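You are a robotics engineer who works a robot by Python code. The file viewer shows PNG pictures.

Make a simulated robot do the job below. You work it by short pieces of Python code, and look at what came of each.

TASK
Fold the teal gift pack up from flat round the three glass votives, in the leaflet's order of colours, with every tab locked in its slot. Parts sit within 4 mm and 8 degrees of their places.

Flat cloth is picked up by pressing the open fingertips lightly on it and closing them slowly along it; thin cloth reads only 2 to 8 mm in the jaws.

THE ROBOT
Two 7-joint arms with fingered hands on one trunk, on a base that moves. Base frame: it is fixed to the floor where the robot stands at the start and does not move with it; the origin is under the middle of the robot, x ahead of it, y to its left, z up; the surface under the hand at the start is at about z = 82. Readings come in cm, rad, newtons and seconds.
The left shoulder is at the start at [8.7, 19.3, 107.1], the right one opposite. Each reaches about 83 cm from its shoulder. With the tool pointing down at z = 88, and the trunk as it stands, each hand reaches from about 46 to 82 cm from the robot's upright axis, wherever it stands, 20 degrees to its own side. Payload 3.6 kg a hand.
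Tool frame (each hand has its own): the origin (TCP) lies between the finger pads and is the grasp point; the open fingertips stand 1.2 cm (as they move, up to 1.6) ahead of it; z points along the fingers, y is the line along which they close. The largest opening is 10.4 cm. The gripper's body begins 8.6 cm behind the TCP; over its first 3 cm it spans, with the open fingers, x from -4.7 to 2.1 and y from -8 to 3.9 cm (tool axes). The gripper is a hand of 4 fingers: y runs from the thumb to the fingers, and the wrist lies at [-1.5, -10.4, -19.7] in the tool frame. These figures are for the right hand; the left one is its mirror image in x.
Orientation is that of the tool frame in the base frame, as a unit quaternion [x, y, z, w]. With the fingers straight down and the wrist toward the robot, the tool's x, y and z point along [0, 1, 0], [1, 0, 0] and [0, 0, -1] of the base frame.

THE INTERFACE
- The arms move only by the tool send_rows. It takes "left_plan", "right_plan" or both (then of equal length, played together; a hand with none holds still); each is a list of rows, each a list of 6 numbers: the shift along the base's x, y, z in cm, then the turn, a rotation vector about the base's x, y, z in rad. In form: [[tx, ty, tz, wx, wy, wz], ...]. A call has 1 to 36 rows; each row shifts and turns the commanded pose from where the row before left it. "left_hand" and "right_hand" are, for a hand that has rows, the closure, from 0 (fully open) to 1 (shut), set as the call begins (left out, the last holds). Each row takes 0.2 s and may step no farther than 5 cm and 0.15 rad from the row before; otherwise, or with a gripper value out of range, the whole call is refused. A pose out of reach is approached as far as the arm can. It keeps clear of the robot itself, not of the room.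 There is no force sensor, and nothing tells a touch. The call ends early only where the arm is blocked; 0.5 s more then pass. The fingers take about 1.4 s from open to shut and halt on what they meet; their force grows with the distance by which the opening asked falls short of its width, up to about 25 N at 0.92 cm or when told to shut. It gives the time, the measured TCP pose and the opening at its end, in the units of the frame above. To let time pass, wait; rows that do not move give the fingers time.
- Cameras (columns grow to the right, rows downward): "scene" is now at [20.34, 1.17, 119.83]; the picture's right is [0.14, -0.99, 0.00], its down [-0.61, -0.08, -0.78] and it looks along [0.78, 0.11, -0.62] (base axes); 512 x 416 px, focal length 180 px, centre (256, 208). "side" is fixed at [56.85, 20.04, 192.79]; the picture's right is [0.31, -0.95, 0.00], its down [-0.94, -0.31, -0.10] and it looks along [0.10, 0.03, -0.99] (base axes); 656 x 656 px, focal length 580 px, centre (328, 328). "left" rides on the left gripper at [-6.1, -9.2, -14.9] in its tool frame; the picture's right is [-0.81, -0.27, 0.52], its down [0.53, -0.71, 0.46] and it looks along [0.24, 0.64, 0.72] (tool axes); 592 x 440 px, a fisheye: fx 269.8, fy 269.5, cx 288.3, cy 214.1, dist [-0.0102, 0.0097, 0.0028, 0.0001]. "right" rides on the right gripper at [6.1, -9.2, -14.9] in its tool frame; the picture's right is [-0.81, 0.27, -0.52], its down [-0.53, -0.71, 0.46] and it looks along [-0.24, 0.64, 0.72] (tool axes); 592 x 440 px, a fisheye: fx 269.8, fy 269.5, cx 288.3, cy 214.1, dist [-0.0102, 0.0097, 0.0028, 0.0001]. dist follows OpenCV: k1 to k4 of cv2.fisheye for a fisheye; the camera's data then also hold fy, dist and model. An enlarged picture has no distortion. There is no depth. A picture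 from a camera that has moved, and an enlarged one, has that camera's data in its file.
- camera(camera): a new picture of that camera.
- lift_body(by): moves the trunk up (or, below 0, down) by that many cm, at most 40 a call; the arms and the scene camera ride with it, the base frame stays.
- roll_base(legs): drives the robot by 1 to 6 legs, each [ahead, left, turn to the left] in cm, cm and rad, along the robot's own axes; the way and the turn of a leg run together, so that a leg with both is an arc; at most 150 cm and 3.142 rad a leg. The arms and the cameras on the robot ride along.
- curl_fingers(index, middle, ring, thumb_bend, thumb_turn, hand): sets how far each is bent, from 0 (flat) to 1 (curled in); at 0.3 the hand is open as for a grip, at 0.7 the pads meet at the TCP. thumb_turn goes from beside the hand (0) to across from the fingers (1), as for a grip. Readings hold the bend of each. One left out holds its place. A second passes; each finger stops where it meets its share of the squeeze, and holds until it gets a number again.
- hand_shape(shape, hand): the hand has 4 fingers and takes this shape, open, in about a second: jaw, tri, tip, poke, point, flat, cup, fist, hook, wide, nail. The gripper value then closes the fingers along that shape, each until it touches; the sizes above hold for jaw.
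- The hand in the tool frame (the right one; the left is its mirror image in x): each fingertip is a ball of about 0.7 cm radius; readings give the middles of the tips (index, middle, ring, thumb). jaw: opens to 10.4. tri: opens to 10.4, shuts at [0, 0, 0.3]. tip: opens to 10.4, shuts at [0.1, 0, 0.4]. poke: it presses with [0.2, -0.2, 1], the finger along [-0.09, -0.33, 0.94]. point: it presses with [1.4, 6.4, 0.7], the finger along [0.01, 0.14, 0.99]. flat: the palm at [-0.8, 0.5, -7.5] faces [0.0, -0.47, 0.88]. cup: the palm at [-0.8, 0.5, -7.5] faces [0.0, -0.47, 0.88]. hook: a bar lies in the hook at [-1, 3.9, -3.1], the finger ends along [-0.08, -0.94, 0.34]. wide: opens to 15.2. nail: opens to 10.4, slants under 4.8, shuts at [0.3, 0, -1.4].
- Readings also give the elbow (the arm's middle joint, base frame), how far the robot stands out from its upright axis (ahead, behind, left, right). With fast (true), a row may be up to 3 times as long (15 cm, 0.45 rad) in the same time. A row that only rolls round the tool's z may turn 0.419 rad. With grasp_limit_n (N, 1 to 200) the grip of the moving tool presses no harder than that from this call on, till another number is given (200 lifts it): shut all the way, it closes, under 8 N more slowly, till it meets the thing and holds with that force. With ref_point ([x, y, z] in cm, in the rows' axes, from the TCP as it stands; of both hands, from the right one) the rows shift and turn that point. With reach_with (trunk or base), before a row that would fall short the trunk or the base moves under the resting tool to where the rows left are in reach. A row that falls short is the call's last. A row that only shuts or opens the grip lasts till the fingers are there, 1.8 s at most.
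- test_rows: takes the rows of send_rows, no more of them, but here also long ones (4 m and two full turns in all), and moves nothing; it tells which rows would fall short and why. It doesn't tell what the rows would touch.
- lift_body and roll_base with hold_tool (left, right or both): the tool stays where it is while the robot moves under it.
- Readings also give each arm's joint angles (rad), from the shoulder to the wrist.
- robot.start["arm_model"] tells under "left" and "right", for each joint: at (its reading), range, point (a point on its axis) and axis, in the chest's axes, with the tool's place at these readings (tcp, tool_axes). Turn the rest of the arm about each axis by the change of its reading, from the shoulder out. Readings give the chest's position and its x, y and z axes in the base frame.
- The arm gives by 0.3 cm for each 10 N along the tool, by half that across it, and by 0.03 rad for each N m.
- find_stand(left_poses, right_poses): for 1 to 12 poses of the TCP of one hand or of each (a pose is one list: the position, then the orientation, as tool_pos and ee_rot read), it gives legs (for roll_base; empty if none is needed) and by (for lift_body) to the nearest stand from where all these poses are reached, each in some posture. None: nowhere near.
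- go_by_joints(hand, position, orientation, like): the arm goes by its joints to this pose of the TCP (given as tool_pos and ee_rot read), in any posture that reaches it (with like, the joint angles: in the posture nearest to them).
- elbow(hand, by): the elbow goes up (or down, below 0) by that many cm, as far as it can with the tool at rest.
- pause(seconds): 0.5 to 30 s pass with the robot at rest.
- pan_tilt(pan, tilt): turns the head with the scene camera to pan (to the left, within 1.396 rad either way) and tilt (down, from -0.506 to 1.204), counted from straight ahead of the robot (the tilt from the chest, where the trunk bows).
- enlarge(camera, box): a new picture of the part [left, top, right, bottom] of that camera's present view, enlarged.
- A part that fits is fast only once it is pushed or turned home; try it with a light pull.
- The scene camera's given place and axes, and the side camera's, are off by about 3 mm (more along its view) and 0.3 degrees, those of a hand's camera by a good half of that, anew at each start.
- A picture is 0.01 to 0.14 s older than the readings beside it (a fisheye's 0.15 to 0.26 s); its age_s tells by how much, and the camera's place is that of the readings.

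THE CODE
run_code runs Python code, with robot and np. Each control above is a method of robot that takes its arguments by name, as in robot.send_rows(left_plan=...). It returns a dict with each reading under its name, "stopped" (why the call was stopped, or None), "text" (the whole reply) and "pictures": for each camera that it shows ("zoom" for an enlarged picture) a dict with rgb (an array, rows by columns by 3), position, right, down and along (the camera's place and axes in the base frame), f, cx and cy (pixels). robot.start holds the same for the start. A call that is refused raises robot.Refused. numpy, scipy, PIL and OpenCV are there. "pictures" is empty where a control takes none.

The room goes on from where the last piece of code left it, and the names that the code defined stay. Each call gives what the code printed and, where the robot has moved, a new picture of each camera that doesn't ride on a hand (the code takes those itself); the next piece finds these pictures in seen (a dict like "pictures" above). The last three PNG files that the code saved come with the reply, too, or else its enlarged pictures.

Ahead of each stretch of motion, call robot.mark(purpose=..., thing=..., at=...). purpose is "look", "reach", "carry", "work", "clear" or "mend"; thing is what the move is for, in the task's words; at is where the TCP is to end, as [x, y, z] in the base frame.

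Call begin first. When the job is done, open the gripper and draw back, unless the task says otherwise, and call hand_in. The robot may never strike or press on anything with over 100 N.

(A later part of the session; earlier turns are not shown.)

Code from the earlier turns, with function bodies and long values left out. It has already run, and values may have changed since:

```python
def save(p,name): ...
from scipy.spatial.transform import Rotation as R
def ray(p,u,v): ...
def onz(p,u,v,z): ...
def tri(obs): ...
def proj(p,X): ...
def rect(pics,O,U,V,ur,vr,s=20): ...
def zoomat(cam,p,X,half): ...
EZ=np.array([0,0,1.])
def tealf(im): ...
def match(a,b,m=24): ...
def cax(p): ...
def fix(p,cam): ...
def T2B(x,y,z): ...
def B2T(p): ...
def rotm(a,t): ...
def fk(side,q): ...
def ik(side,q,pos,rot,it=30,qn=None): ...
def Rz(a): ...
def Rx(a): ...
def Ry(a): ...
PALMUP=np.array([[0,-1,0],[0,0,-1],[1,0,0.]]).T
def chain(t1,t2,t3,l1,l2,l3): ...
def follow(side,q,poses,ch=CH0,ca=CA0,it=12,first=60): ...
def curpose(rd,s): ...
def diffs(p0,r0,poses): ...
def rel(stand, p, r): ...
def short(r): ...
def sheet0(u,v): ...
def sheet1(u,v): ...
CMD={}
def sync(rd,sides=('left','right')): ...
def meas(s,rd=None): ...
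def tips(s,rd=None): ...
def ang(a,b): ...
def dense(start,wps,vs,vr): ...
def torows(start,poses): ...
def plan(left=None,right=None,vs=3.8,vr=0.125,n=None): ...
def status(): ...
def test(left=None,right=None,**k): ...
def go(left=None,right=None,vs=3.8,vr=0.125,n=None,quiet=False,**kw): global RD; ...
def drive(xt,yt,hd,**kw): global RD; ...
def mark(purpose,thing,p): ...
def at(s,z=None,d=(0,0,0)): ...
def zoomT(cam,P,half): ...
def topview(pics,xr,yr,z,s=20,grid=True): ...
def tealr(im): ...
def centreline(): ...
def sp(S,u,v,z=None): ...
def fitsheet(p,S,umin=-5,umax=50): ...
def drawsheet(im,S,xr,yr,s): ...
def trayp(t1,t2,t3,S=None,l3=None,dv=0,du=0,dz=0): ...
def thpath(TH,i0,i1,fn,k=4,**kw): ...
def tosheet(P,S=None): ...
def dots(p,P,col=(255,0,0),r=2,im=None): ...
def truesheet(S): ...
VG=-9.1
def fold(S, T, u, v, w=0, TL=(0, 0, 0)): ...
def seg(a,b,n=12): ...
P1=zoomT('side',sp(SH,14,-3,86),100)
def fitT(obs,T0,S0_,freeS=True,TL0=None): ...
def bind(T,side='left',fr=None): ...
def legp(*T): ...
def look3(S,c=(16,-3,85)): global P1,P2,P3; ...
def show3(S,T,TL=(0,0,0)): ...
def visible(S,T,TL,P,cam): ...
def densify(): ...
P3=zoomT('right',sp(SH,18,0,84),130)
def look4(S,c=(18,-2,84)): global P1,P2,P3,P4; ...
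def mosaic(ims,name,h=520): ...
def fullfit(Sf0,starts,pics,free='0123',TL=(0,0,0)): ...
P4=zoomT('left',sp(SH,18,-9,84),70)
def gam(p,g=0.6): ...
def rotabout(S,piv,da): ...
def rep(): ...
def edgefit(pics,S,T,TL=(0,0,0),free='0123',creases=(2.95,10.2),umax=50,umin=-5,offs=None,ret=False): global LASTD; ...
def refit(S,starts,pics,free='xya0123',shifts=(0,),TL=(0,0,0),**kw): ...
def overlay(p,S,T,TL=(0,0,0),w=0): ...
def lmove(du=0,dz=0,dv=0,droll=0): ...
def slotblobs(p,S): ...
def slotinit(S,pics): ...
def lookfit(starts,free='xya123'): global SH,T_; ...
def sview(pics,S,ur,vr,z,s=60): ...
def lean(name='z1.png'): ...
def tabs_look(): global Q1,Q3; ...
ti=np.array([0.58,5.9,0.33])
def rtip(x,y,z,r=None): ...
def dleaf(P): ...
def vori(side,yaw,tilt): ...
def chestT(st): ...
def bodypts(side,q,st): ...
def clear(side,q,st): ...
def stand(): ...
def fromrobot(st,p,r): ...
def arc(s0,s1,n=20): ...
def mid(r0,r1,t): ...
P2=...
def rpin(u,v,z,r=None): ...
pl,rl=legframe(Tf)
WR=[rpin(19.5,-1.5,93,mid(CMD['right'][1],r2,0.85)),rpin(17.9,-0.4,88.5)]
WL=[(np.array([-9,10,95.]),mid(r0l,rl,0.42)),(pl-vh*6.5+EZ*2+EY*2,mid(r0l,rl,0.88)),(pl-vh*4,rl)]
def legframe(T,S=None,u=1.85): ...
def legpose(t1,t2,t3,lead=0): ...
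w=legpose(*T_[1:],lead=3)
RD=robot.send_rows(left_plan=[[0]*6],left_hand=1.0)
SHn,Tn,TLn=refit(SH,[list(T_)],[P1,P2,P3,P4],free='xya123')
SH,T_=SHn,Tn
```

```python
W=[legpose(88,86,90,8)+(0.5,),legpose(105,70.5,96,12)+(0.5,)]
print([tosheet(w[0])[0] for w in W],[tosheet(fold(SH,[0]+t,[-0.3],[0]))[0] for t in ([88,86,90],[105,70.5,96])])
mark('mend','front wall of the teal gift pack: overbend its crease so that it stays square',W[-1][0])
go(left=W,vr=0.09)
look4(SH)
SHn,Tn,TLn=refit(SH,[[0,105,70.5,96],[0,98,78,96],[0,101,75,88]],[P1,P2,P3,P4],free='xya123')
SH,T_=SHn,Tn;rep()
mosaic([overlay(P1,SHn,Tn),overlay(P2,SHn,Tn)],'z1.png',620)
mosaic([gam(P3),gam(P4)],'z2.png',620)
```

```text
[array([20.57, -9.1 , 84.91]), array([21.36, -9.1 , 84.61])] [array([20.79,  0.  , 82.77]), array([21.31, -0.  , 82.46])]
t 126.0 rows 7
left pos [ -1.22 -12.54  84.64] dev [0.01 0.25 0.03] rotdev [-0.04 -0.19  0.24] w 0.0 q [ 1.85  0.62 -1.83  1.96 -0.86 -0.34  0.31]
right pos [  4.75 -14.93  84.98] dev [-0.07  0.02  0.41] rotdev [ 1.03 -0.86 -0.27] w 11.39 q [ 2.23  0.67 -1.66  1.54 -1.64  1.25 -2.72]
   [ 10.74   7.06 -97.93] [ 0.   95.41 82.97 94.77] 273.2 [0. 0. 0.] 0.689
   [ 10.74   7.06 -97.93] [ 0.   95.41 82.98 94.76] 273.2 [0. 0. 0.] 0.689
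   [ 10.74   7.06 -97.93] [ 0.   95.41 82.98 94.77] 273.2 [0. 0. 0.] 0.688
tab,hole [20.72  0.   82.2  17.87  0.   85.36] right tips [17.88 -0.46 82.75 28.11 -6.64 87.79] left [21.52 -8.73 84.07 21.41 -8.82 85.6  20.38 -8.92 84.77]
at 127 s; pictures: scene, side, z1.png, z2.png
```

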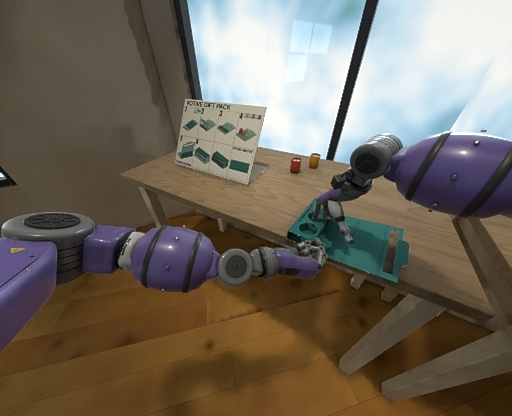

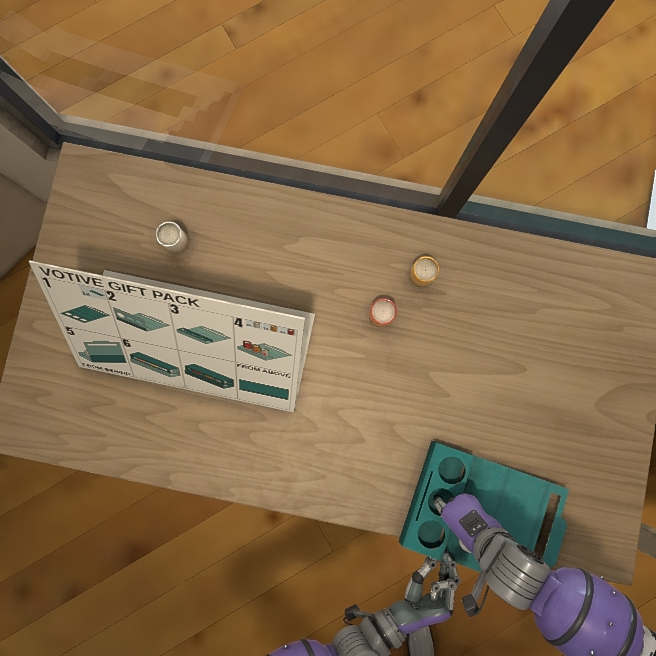

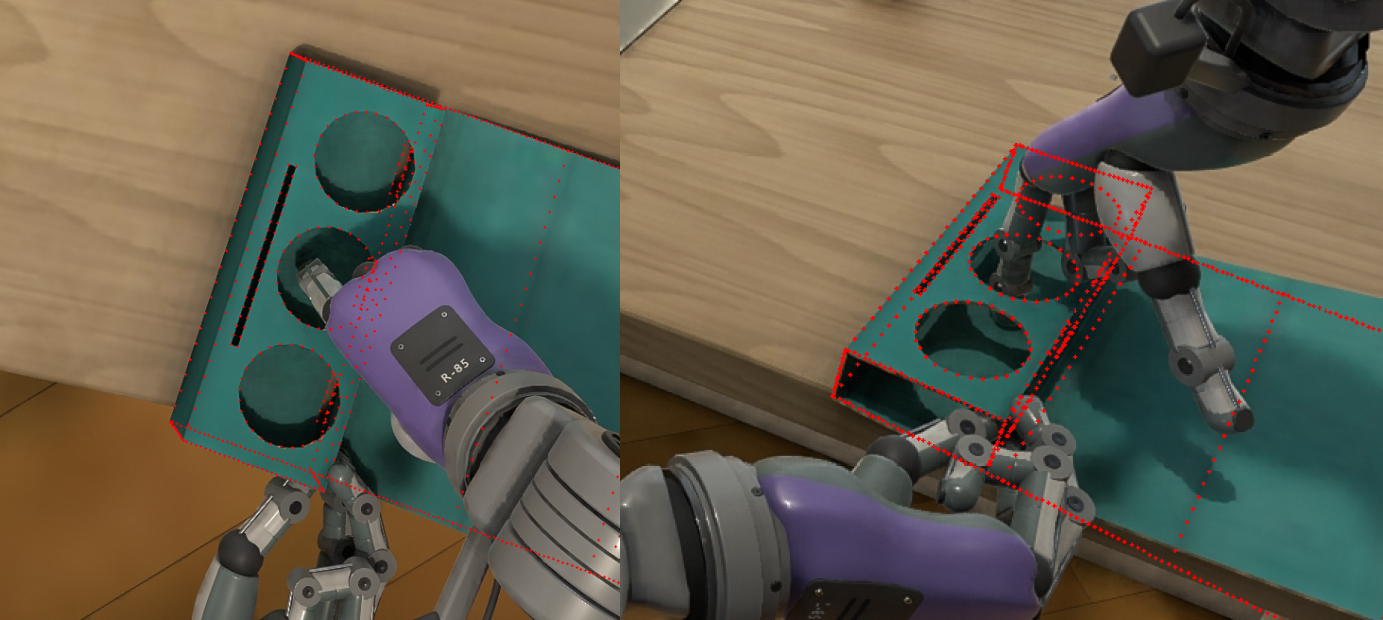

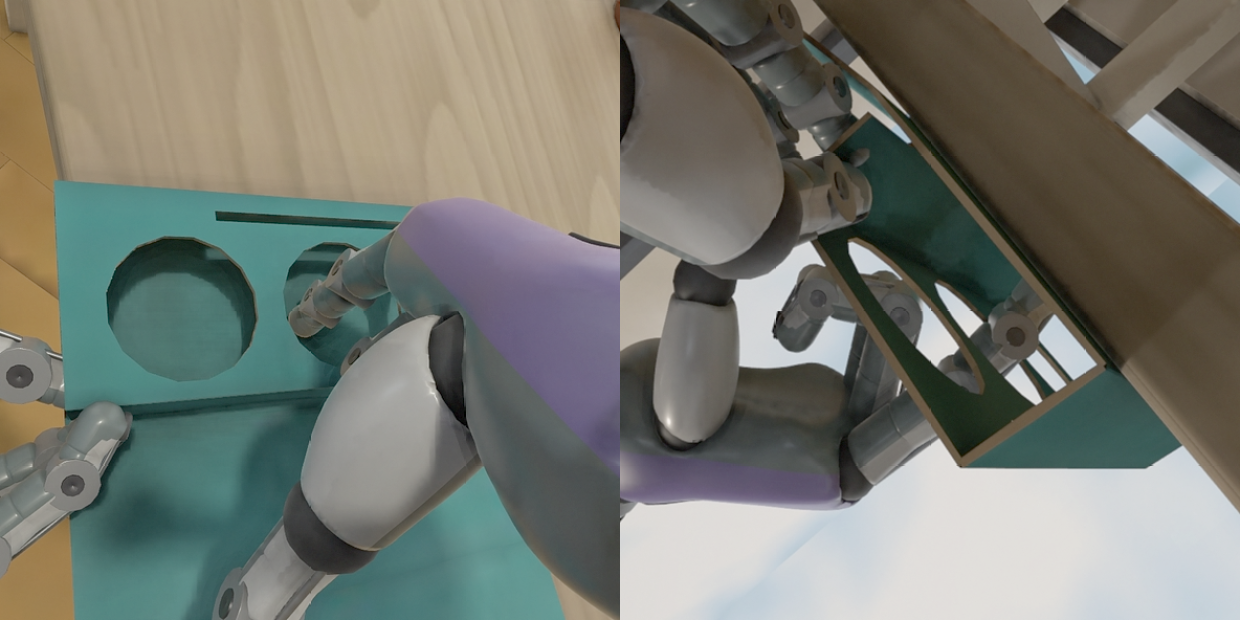

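```python
tabs_look()
print(tosheet(meas('left')[0]),tosheet(legframe(T_)[0]))
```

```text
[[21.07 -9.14 84.64]] [[20.83 -9.1  84.34]]
at 127 s; pictures: z1.png
```

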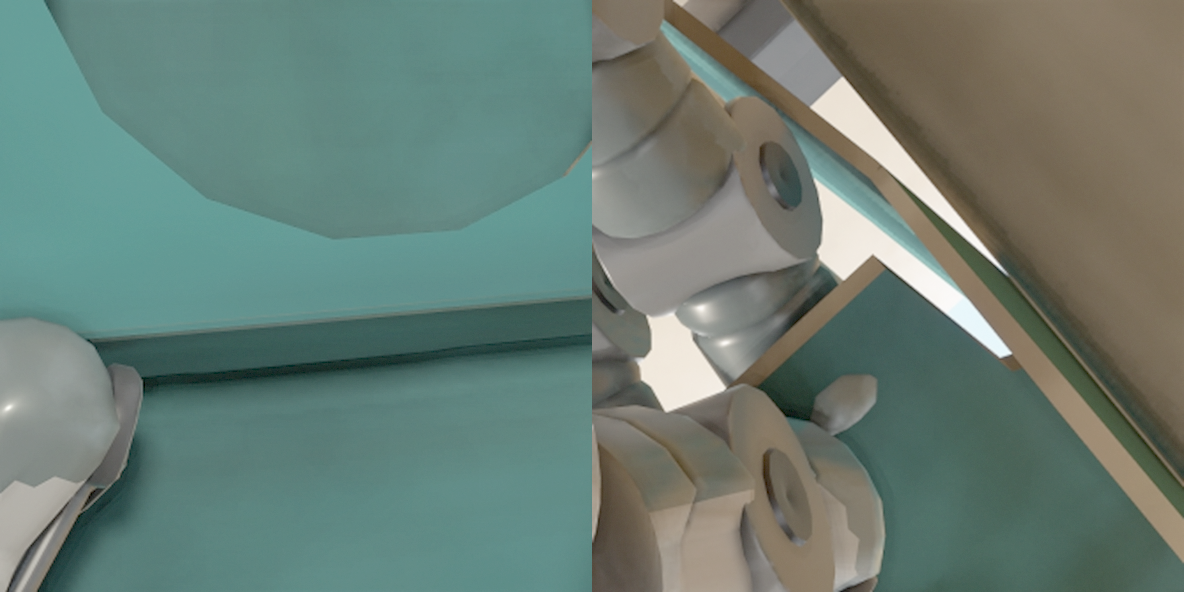

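```python
w=lmove(du=1.0,dz=0.12,droll=9)
mark('mend','front wall of the teal gift pack: overbend its crease so that it stays square',w[0])
go(left=[w+(0.4,)],vr=0.07)
look4(SH)
SHn,Tn,TLn=refit(SH,[[0,110,66,100],[0,104,72,100]],[P1,P2,P3,P4],free='xya123')
SH,T_=SHn,Tn;rep()
mosaic([overlay(P1,SHn,Tn),overlay(P2,SHn,Tn)],'z1.png',620)
mosaic([gam(P3),gam(P4)],'z2.png',620)
```

```text
t 128.3 rows 4
left pos [ -1.34 -13.44  84.64] dev [ 0.03  0.35 -0.09] rotdev [-0.47 -0.48  0.56] w 0.0 q [ 2.03  0.54 -2.01  2.   -0.65 -0.47  0.14]
right pos [  4.75 -15.    84.98] dev [-0.07 -0.05  0.41] rotdev [ 0.97 -0.71 -0.29] w 10.97 q [ 2.23  0.68 -1.66  1.54 -1.64  1.25 -2.72]
   [  9.21   6.75 -93.79] [  0.    95.37  81.83 103.69] 280.9 [0. 0. 0.] 0.735
   [  9.19   6.75 -93.78] [ 0.   95.47 85.46 97.86] 278.8 [0. 0. 0.] 0.687
tab,hole [20.27 -0.   82.4  17.86  0.   85.44] right tips [17.93 -0.45 82.85 27.21 -7.13 87.81] left [20.97 -8.8  83.5  21.23 -8.92 85.38 20.11 -8.97 84.65]
at 129 s; pictures: scene, side, z1.png, z2.png
```

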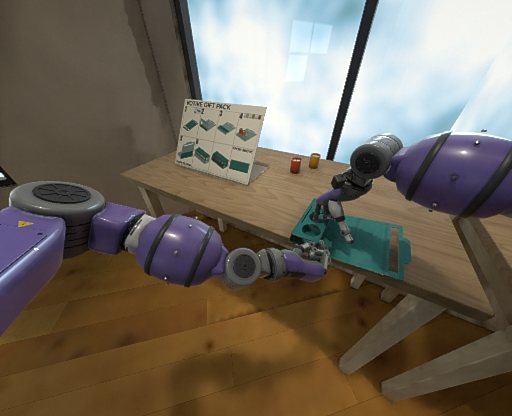

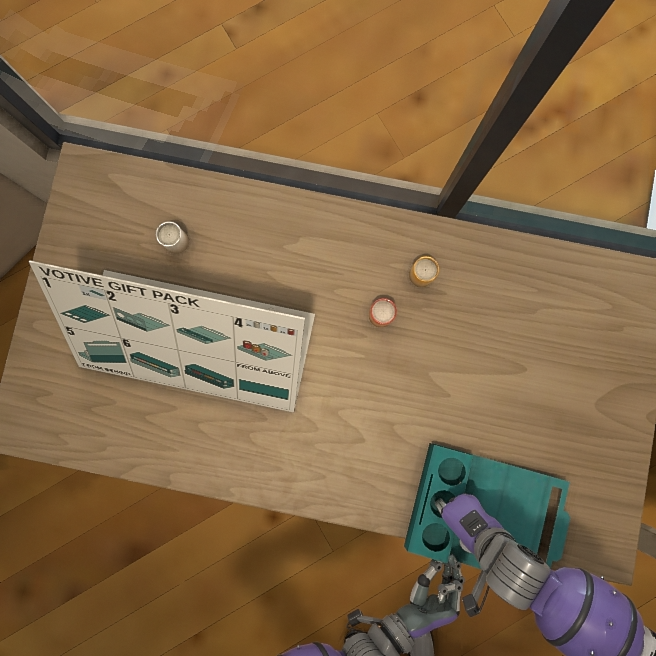

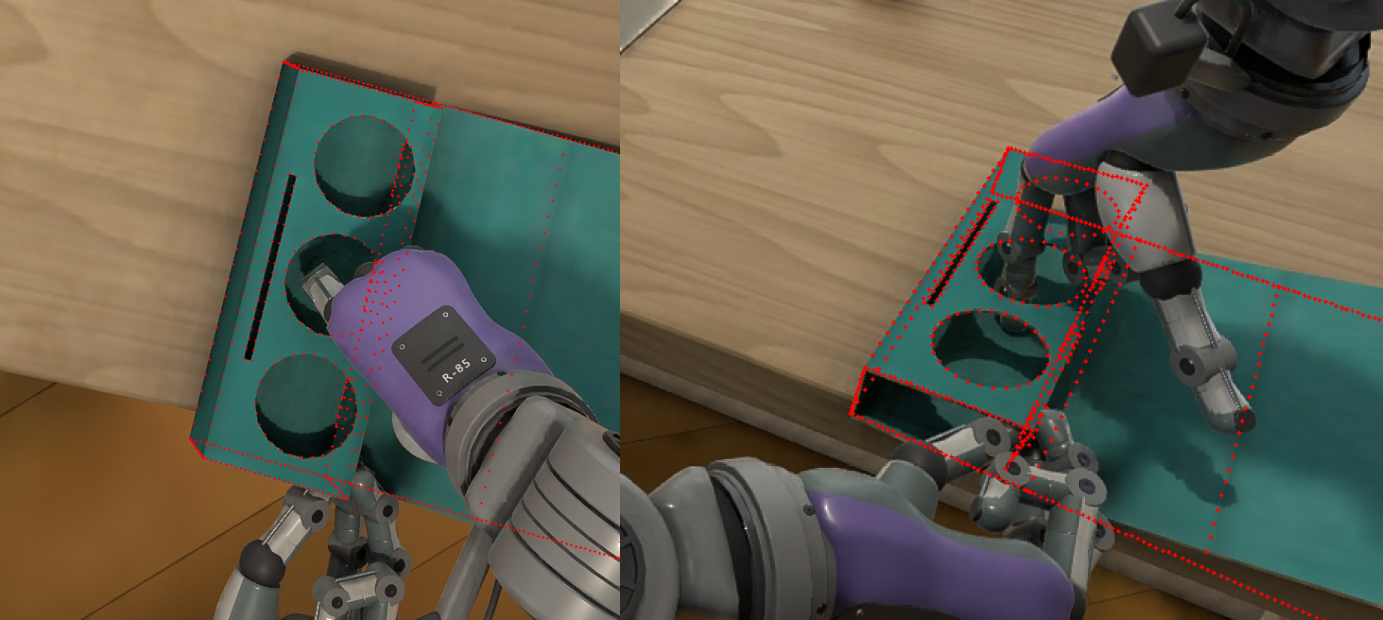

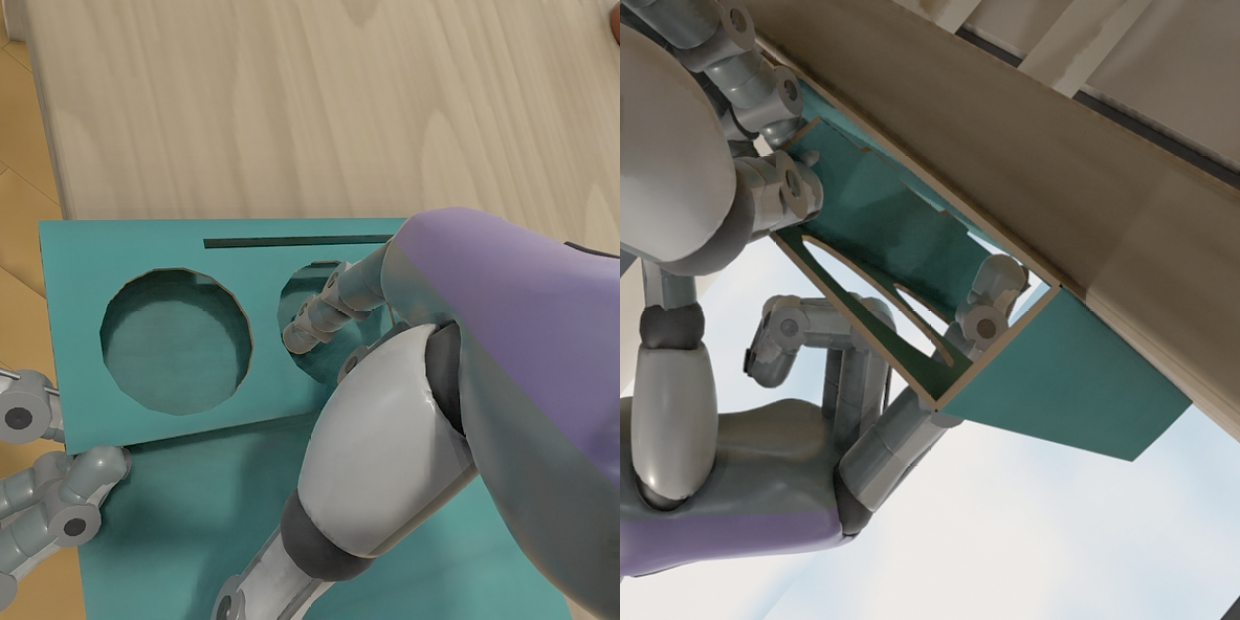

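```python
w=lmove(du=0.75,dz=0.1,droll=0)
mark('mend','front wall of the teal gift pack: overbend its crease so that it stays square',w[0])
go(right=[at('right',d=(0,0,-0.5))+(0.3,)])
go(left=[w+(0.3,)],vr=0.07)
look4(SH)
SHn,Tn,TLn=refit(SH,[[0,108,68,100],[0,96,80,100]],[P1,P2,P3,P4],free='xya123',umax=21.4)
SH,T_=SHn,Tn;rep()
mosaic([overlay(P1,SHn,Tn),overlay(P2,SHn,Tn)],'z1.png',620)
mosaic([gam(P3),gam(P4)],'z2.png',620)
```

```text
t 129.7 rows 3
left pos [ -1.34 -13.45  84.66] dev [ 0.03  0.34 -0.07] rotdev [-0.46 -0.42  0.24] w 0.0 q [ 2.03  0.54 -2.01  2.   -0.65 -0.47  0.14]
right pos [  4.82 -14.77  84.96] dev [-0.    0.18  0.89] rotdev [ 1.71 -1.05 -0.3 ] w 10.79 q [ 2.22  0.68 -1.65  1.54 -1.65  1.23 -2.72]
t 130.9 rows 4
left pos [ -1.33 -14.21  84.7 ] dev [ 0.08  0.32 -0.13] rotdev [-0.53 -0.3   0.51] w 0.0 q [ 2.04  0.52 -2.01  2.   -0.63 -0.48  0.13]
right pos [  4.84 -14.78  84.95] dev [0.01 0.17 0.88] rotdev [ 1.71 -1.05 -0.3 ] w 10.68 q [ 2.22  0.68 -1.65  1.54 -1.65  1.23 -2.72]
   [  8.84   6.62 -92.78] [  0.   102.36  71.94 104.47] 278.8 [0. 0. 0.] 0.773
   [  8.82   6.65 -92.76] [  0.   102.84  72.68 112.37] 287.9 [0. 0. 0.] 0.75
tab,hole [20.74  0.   82.68 18.22 -0.   85.6 ] right tips [17.72 -0.58 82.9  26.75 -7.18 87.69] left [21.52 -8.8  83.73 21.86 -8.92 85.54 20.54 -8.92 84.95]
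at 131 s; pictures: scene, side, z1.png, z2.png
```

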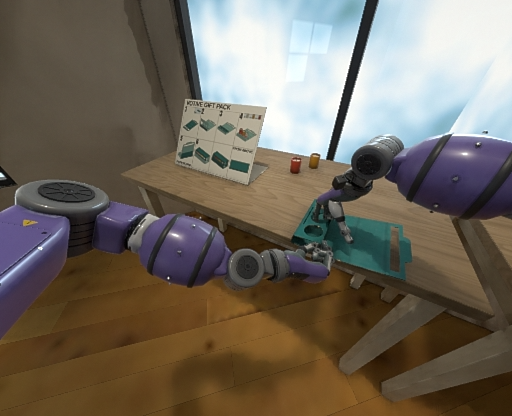

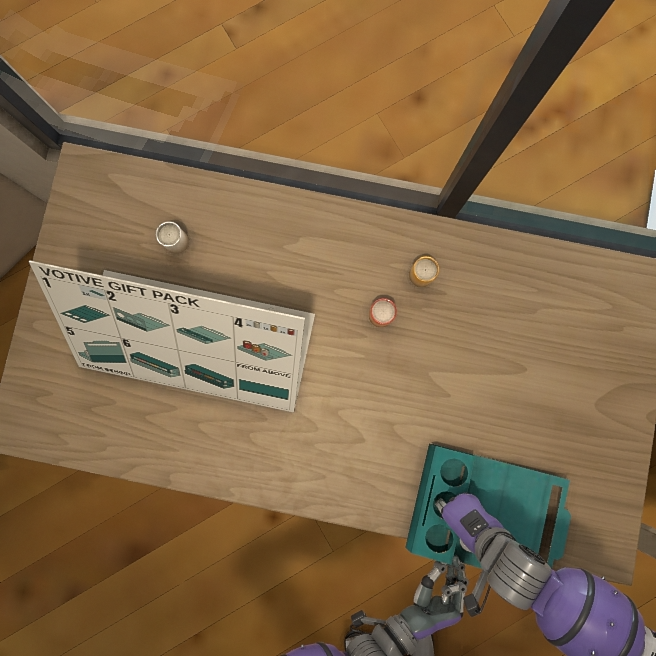

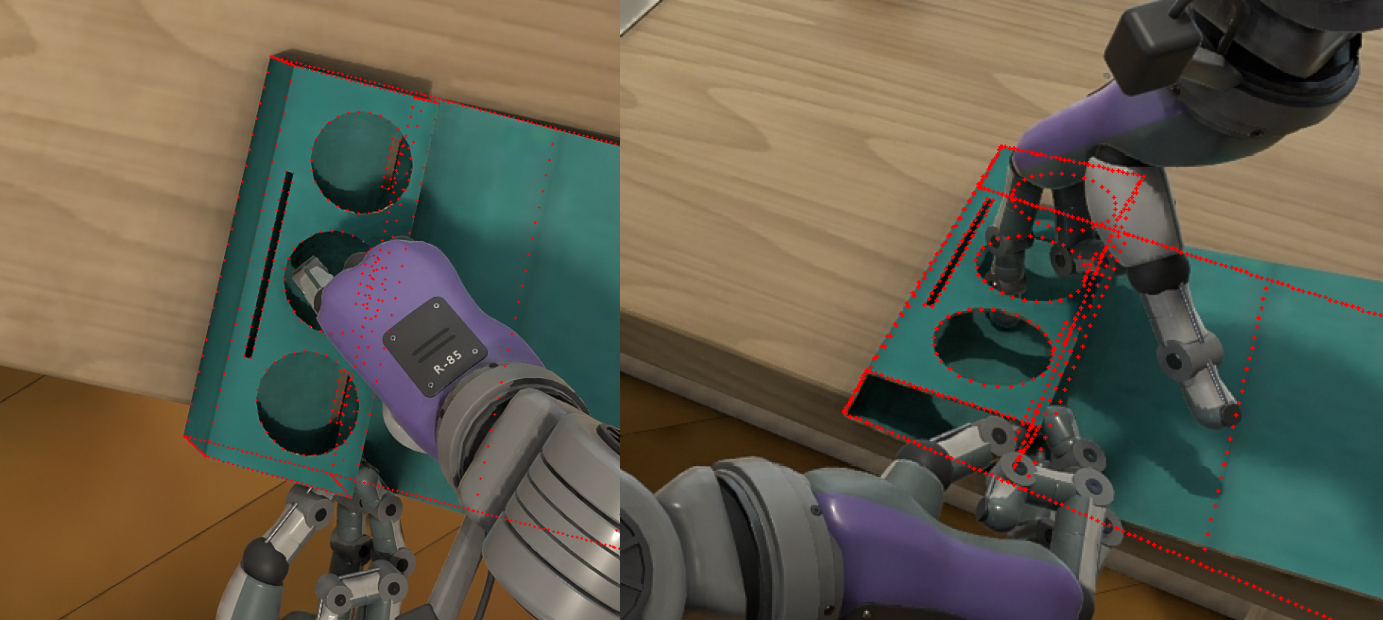

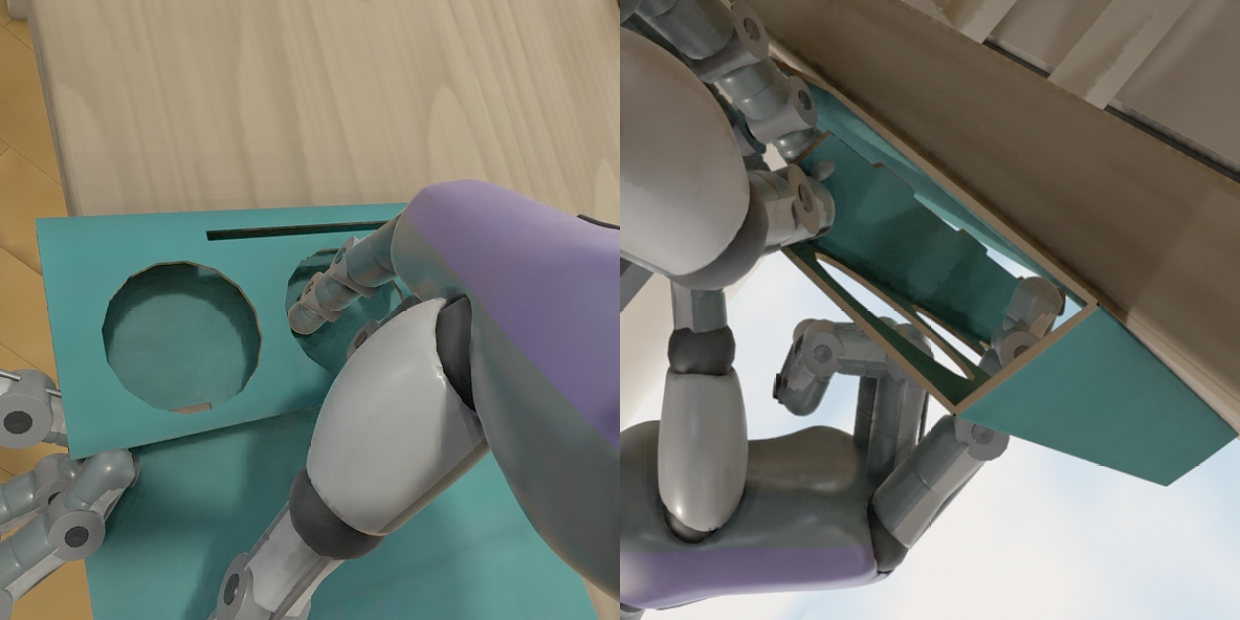

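```python
vh=sp(SH,0,1,0)-sp(SH,0,0,0);uh=sp(SH,1,0,0)-sp(SH,0,0,0)
p,r=CMD['right'];tc=p+r@ti;rn=R.from_rotvec(vh*np.radians(7)).as_matrix()@r
print('up vector after', tosheet(sp(SH,0,0,0)+R.from_rotvec(vh*np.radians(7)).as_matrix()@EZ))
w=lmove(du=0.6,dz=-0.1,droll=0)
print(test(left=[w],right=[(tc-rn@ti,rn)]))
go(left=[w+(0.2,)],right=[(tc-rn@ti,rn)],vr=0.04)
look4(SH)
SHn,Tn,TLn=refit(SH,[[0,110,65,102],[0,103,72,100]],[P1,P2,P3,P4],free='xya123',umax=21.4)
SH,T_=SHn,Tn;rep()
mosaic([overlay(P1,SHn,Tn),overlay(P2,SHn,Tn)],'z1.png',620)
mosaic([gam(P3),gam(P4)],'z2.png',620)
```

```text
up vector after [[0.12 0.   0.99]]
test 2 rows: every row is in reach
True
t 132.3 rows 5
left pos [ -1.37 -14.73  84.72] dev [ 0.07  0.4  -0.01] rotdev [-0.47 -0.45  0.4 ] w 0.0 q [ 2.06  0.5  -2.03  2.   -0.62 -0.51  0.14]
right pos [  4.81 -15.12  84.51] dev [-0.    0.09  1.  ] rotdev [ 1.59 -1.02 -0.22] w 10.59 q [ 2.18  0.77 -1.61  1.61 -1.64  1.13 -2.74]
   [  8.39   6.51 -91.53] [  0.   106.37  68.03 104.94] 279.3 [0. 0. 0.] 0.776
   [  8.38   6.51 -91.56] [  0.   106.47  72.19  99.18] 277.8 [0. 0. 0.] 0.734
tab,hole [20.93 -0.   82.62 18.44  0.   85.53] right tips [17.73 -0.48 82.9  27.11 -7.33 86.61] left [21.71 -8.85 83.75 21.88 -8.98 85.49 20.74 -8.94 84.97]
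at 132 s; pictures: scene, side, z1.png, z2.png
```

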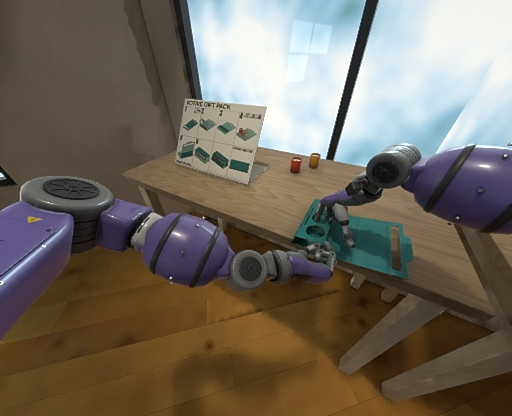

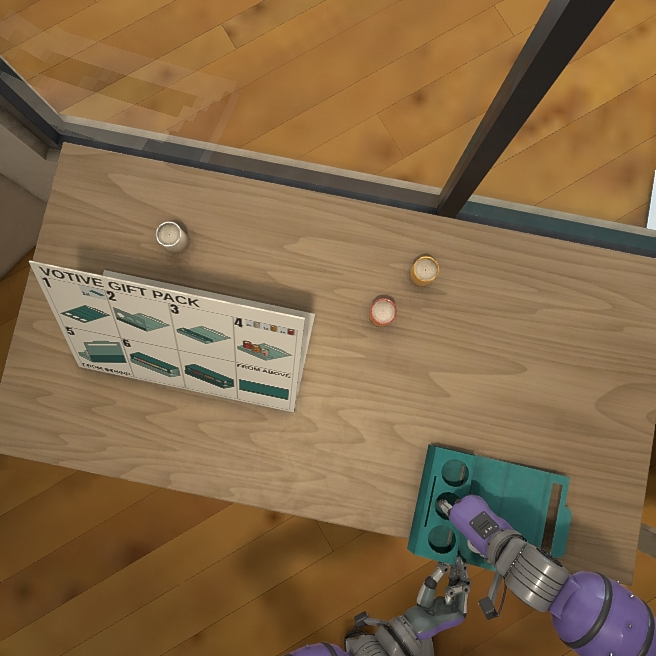

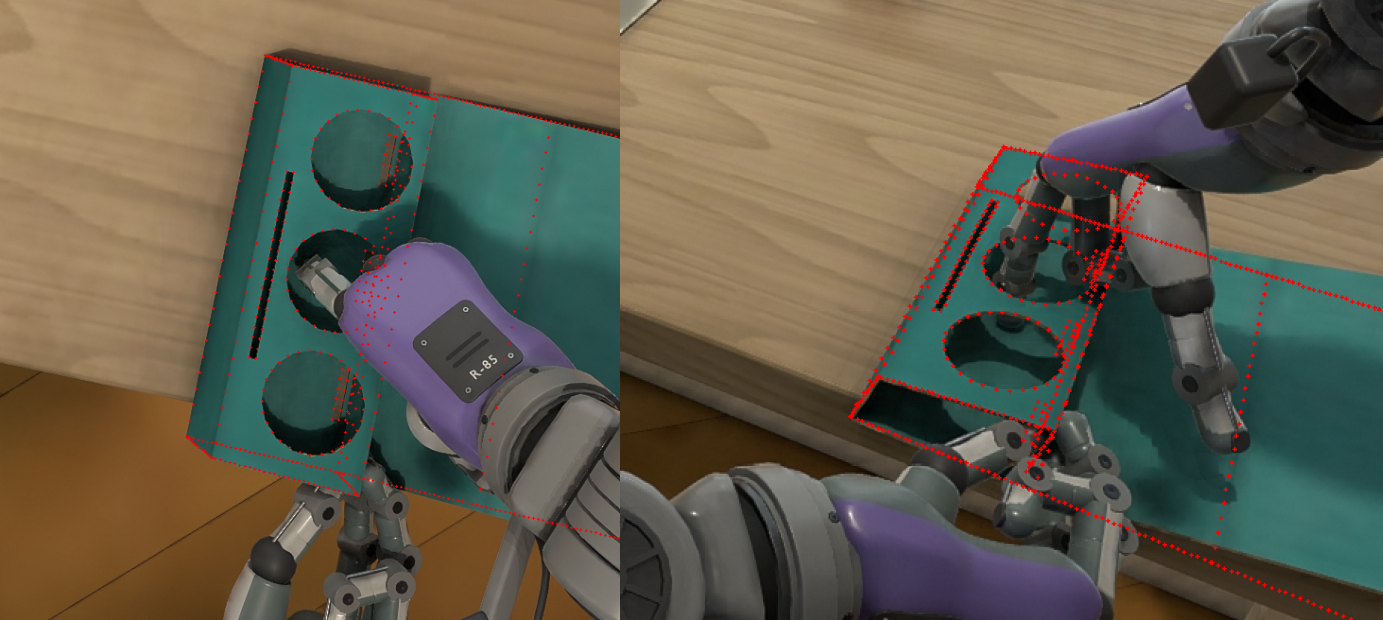

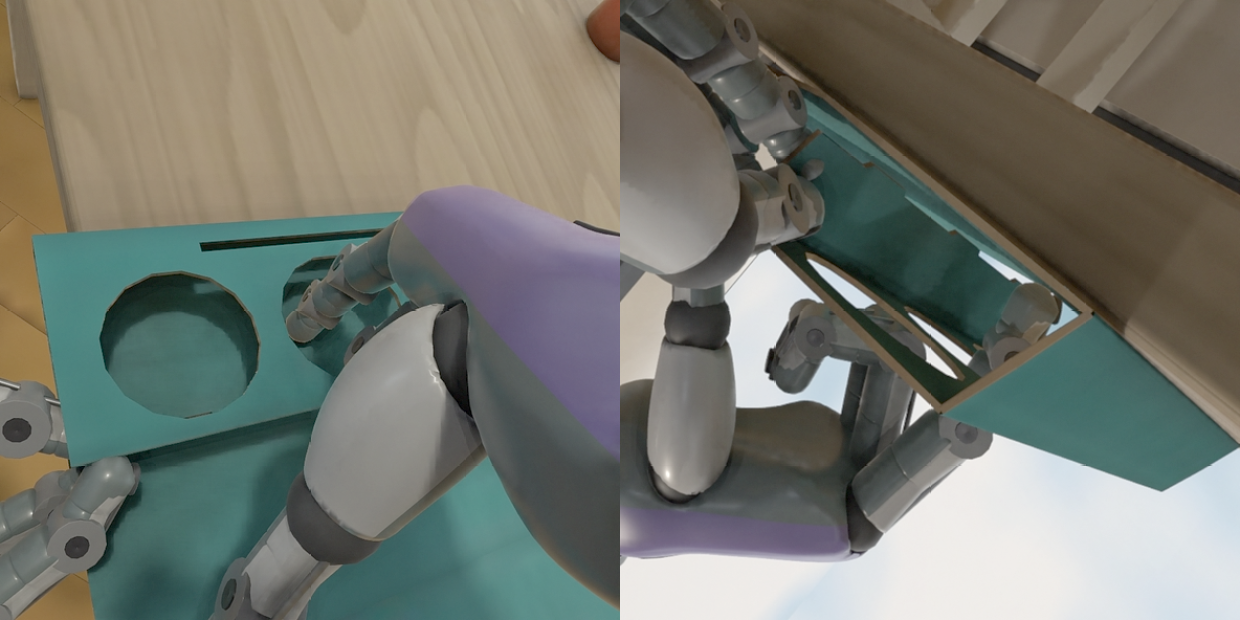

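```python
w=legpose(90.5,86,91,9)
print(tosheet(w[0]),tosheet(CMD['left'][0]),tosheet(legframe(T_)[0]))
mark('mend','leg tabs of the teal gift pack: bring them square over their slots',w[0])
go(left=[w+(0.4,)],right=[at('right',d=(0,0,0.45))],vr=0.07)
look4(SH)
SHn,Tn,TLn=refit(SH,[[0,90,86,91],[0,94,84,95]],[P1,P2,P3,P4],free='xya123',umax=21.4)
SH,T_=SHn,Tn;rep()
mosaic([overlay(P1,SHn,Tn),overlay(P2,SHn,Tn)],'z2.png',620)
tabs_look()
mosaic([gam(P3),gam(P4)],'z3.png',620)
```

```text
[[20.66 -9.1  84.59]] [[21.9  -9.25 84.73]] [[21.27 -9.1  84.74]]
t 134.7 rows 6
left pos [ -1.11 -13.76  84.46] dev [ 0.15  0.13 -0.13] rotdev [-0.08  0.02  0.14] w 0.0 q [ 1.8   0.56 -1.83  1.98 -0.82 -0.54  0.33]
right pos [  4.96 -15.26  84.49] dev [ 0.15 -0.05  0.53] rotdev [ 0.91 -0.56 -0.1 ] w 10.99 q [ 2.18  0.76 -1.61  1.6  -1.64  1.14 -2.74]
   [  8.23   6.5  -90.74] [ 0.   90.02 85.9  93.32] 269.2 [0. 0. 0.] 0.759
   [  8.23   6.5  -90.74] [ 0.   90.02 85.9  93.3 ] 269.2 [0. 0. 0.] 0.759
tab,hole [20.63  0.   82.52 17.56 -0.   85.55] right tips [17.56 -0.11 82.82 27.11 -7.36 86.68] left [20.3  -8.79 83.27 20.98 -8.68 85.32 19.64 -8.85 84.92]
at 135 s; pictures: scene, side, z2.png, z1.png, z3.png
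```

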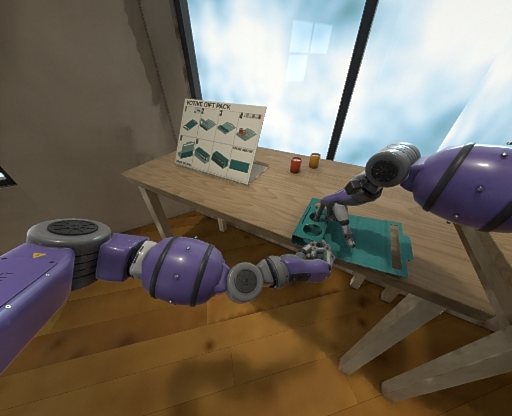

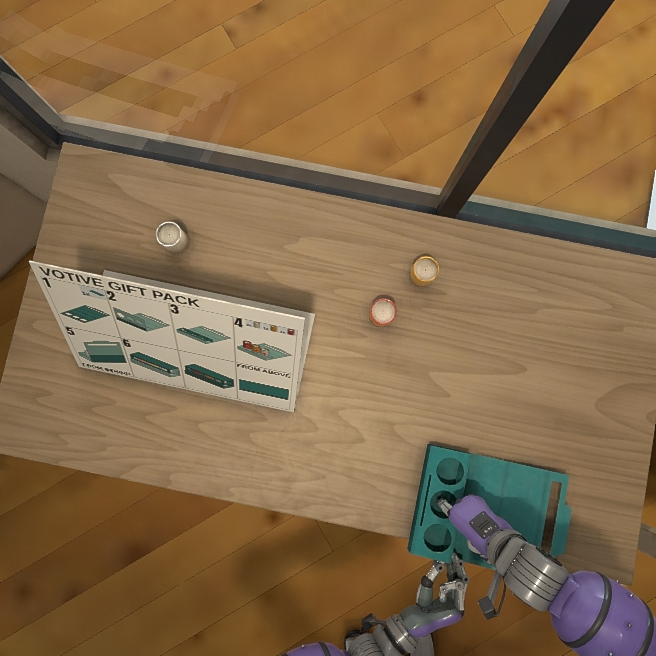

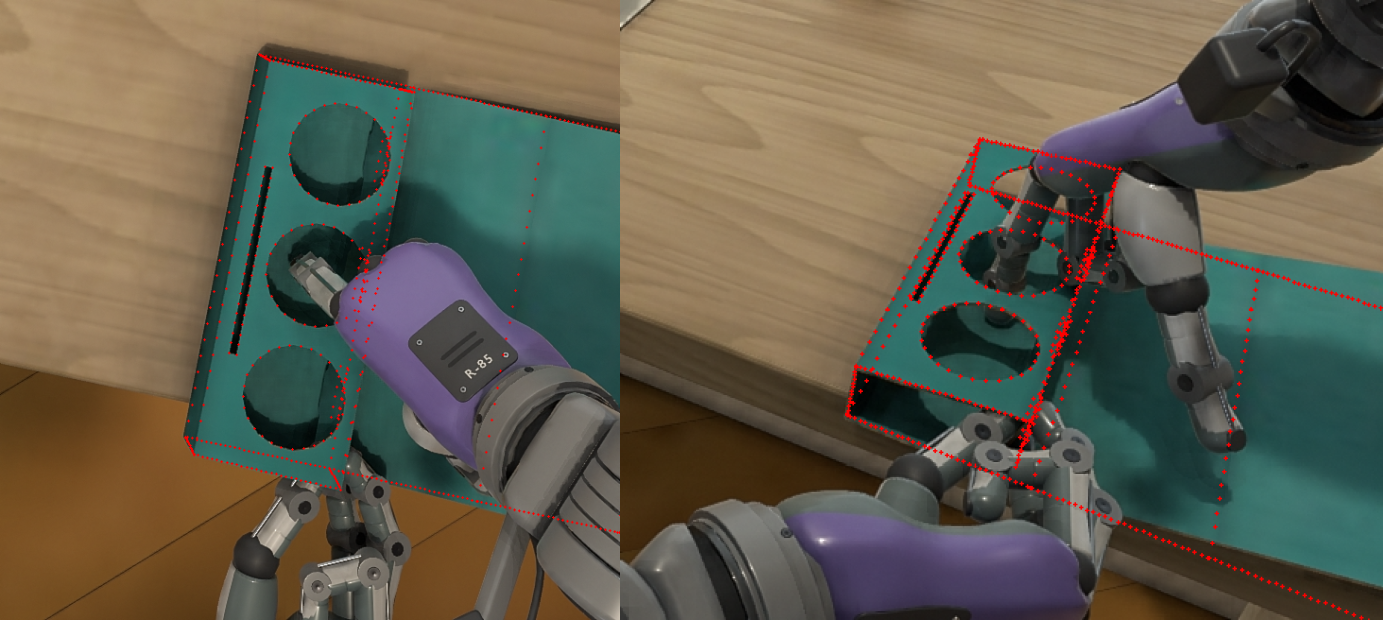

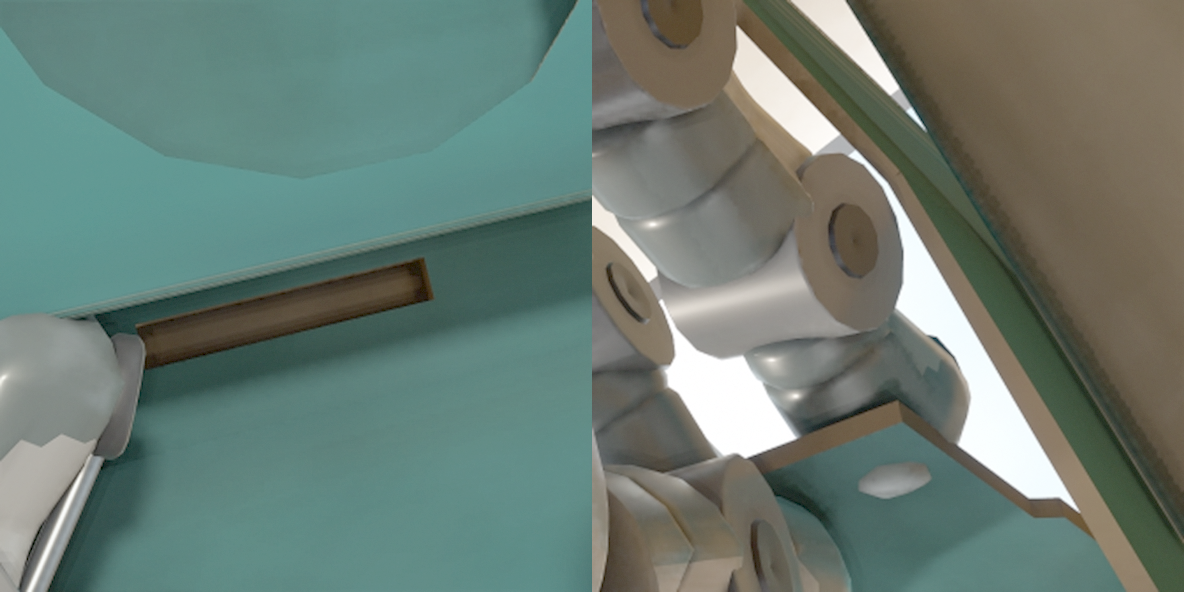

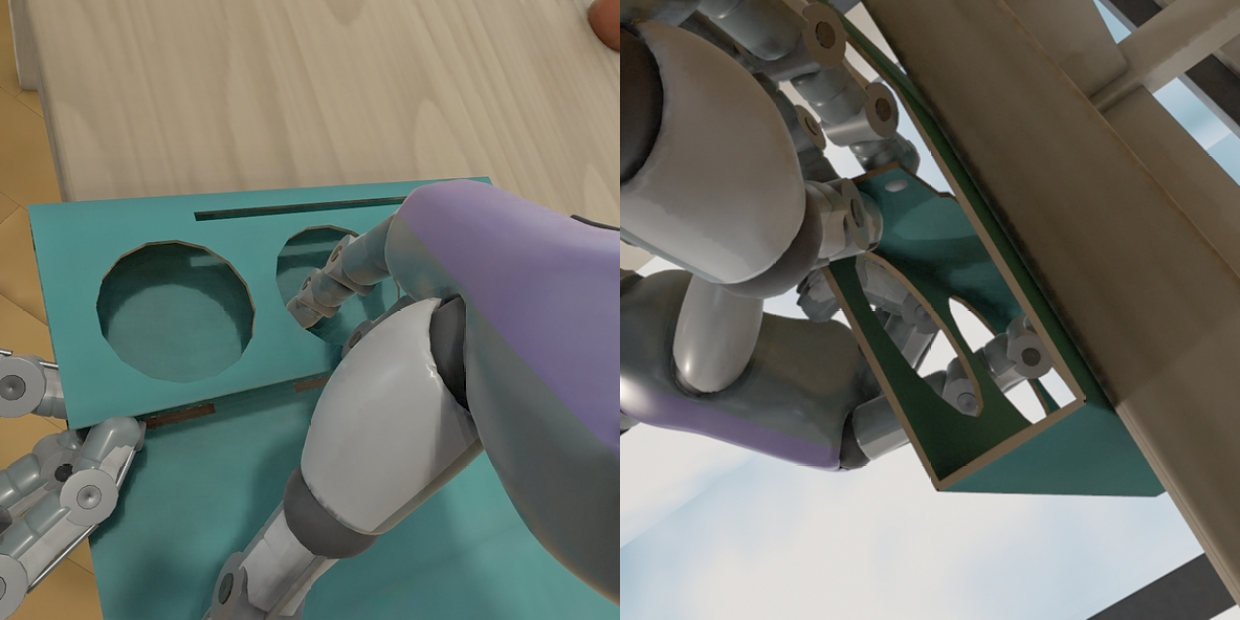

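```python
SHn,Tn,TLn=refit(SH,[[0,90,86,t] for t in (108,114,120,126,132)],[P1,P3,P4],free='3',umax=21.4)
mosaic([overlay(P1,SHn,Tn),overlay(P4,SHn,Tn)],'z2.png',700)
print(RD['left_fingertips'],RD['left_bend'])
```

```text
[  8.23   6.5  -90.74] [  0.    90.    86.   113.22] 289.2 [0. 0. 0.] 0.818
   [  8.23   6.5  -90.74] [  0.    90.    86.   113.22] 289.2 [0. 0. 0.] 0.818
   [  8.23   6.5  -90.74] [  0.    90.    86.   113.23] 289.2 [0. 0. 0.] 0.818
[[-1.19, 0.04, 0.29], [0.92, 0.49, 0.41], [2.47, -0.46, -6.53], [0.37, -0.8, 0.22]] [0.71, 0.7, 1.0, 0.69, 1.0]
at 135 s; pictures: z2.png
```

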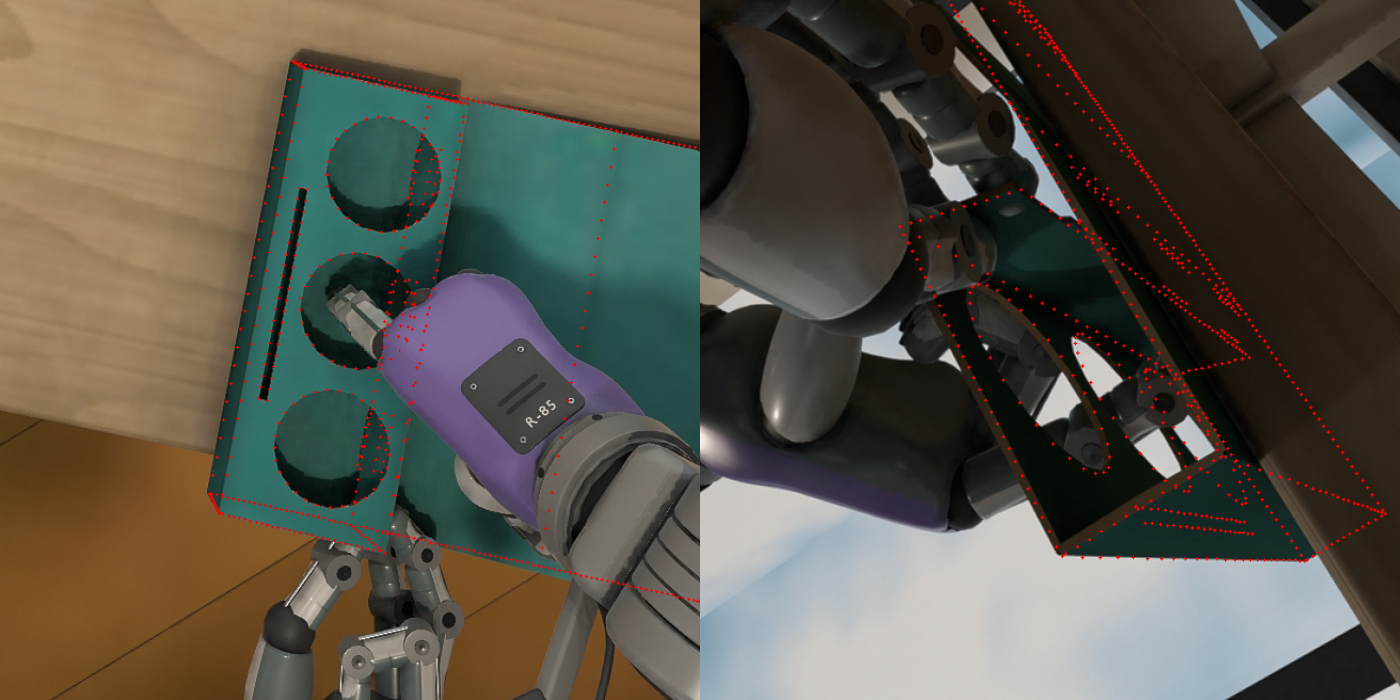

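```python
def legpose(t1,t2,t3,lead=0,u=1.75):
    p,r=legframe([0,t1,t2,t3],u=u);return p,Rz(SH[2]+90)@Rx(t1+t2+t3+lead)@PALMUP
w=legpose(84,91,90,3)
print(tosheet(w[0]),tosheet(CMD['left'][0]))
mark('mend','leg of the teal gift pack: loosen the slipped pinch and line it up',w[0])
go(left=[w],left_hand=0.9,n=4)
look4(SH)
SHn,Tn,TLn=refit(SH,[[0,84,91,90],[0,84,91,100],[0,80,91,82]],[P1,P2,P3,P4],free='xya123',umax=21.4)
SH,T_=SHn,Tn;rep()
mosaic([overlay(P1,SHn,Tn),overlay(P2,SHn,Tn)],'z2.png',620)
tabs_look()
mosaic([overlay(P3,SHn,Tn),overlay(P4,SHn,Tn)],'z3.png',620)
```

```text
[[20.35 -9.1  84.67]] [[20.52 -9.23 84.59]]
t 136.1 rows 4
left pos [ -1.07 -13.66  84.81] dev [0.06 0.07 0.14] rotdev [-0.1   0.11 -0.1 ] w 0.95 q [ 1.68  0.57 -1.73  1.95 -1.01 -0.52  0.54]
right pos [  4.95 -15.27  84.45] dev [ 0.14 -0.06  0.49] rotdev [ 1.06 -0.51 -0.12] w 11.26 q [ 2.18  0.76 -1.62  1.6  -1.64  1.13 -2.74]
   [  8.23   6.75 -90.45] [ 0.   78.31 90.93 92.14] 261.4 [0. 0. 0.] 0.781
   [  8.23   6.75 -90.45] [ 0.   78.31 90.93 92.13] 261.4 [0. 0. 0.] 0.78
   [  8.24   6.74 -90.49] [ 0.   78.1  91.36 86.15] 255.6 [0. 0. 0.] 0.759
tab,hole [20.32 -0.   83.33 16.86  0.   85.97] right tips [17.68 -0.11 82.88 27.34 -7.51 86.63] left [21.71 -8.74 83.83 21.79 -8.81 85.69 19.16 -8.8  84.74]
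at 136 s; pictures: scene, side, z2.png, z1.png, z3.png
```

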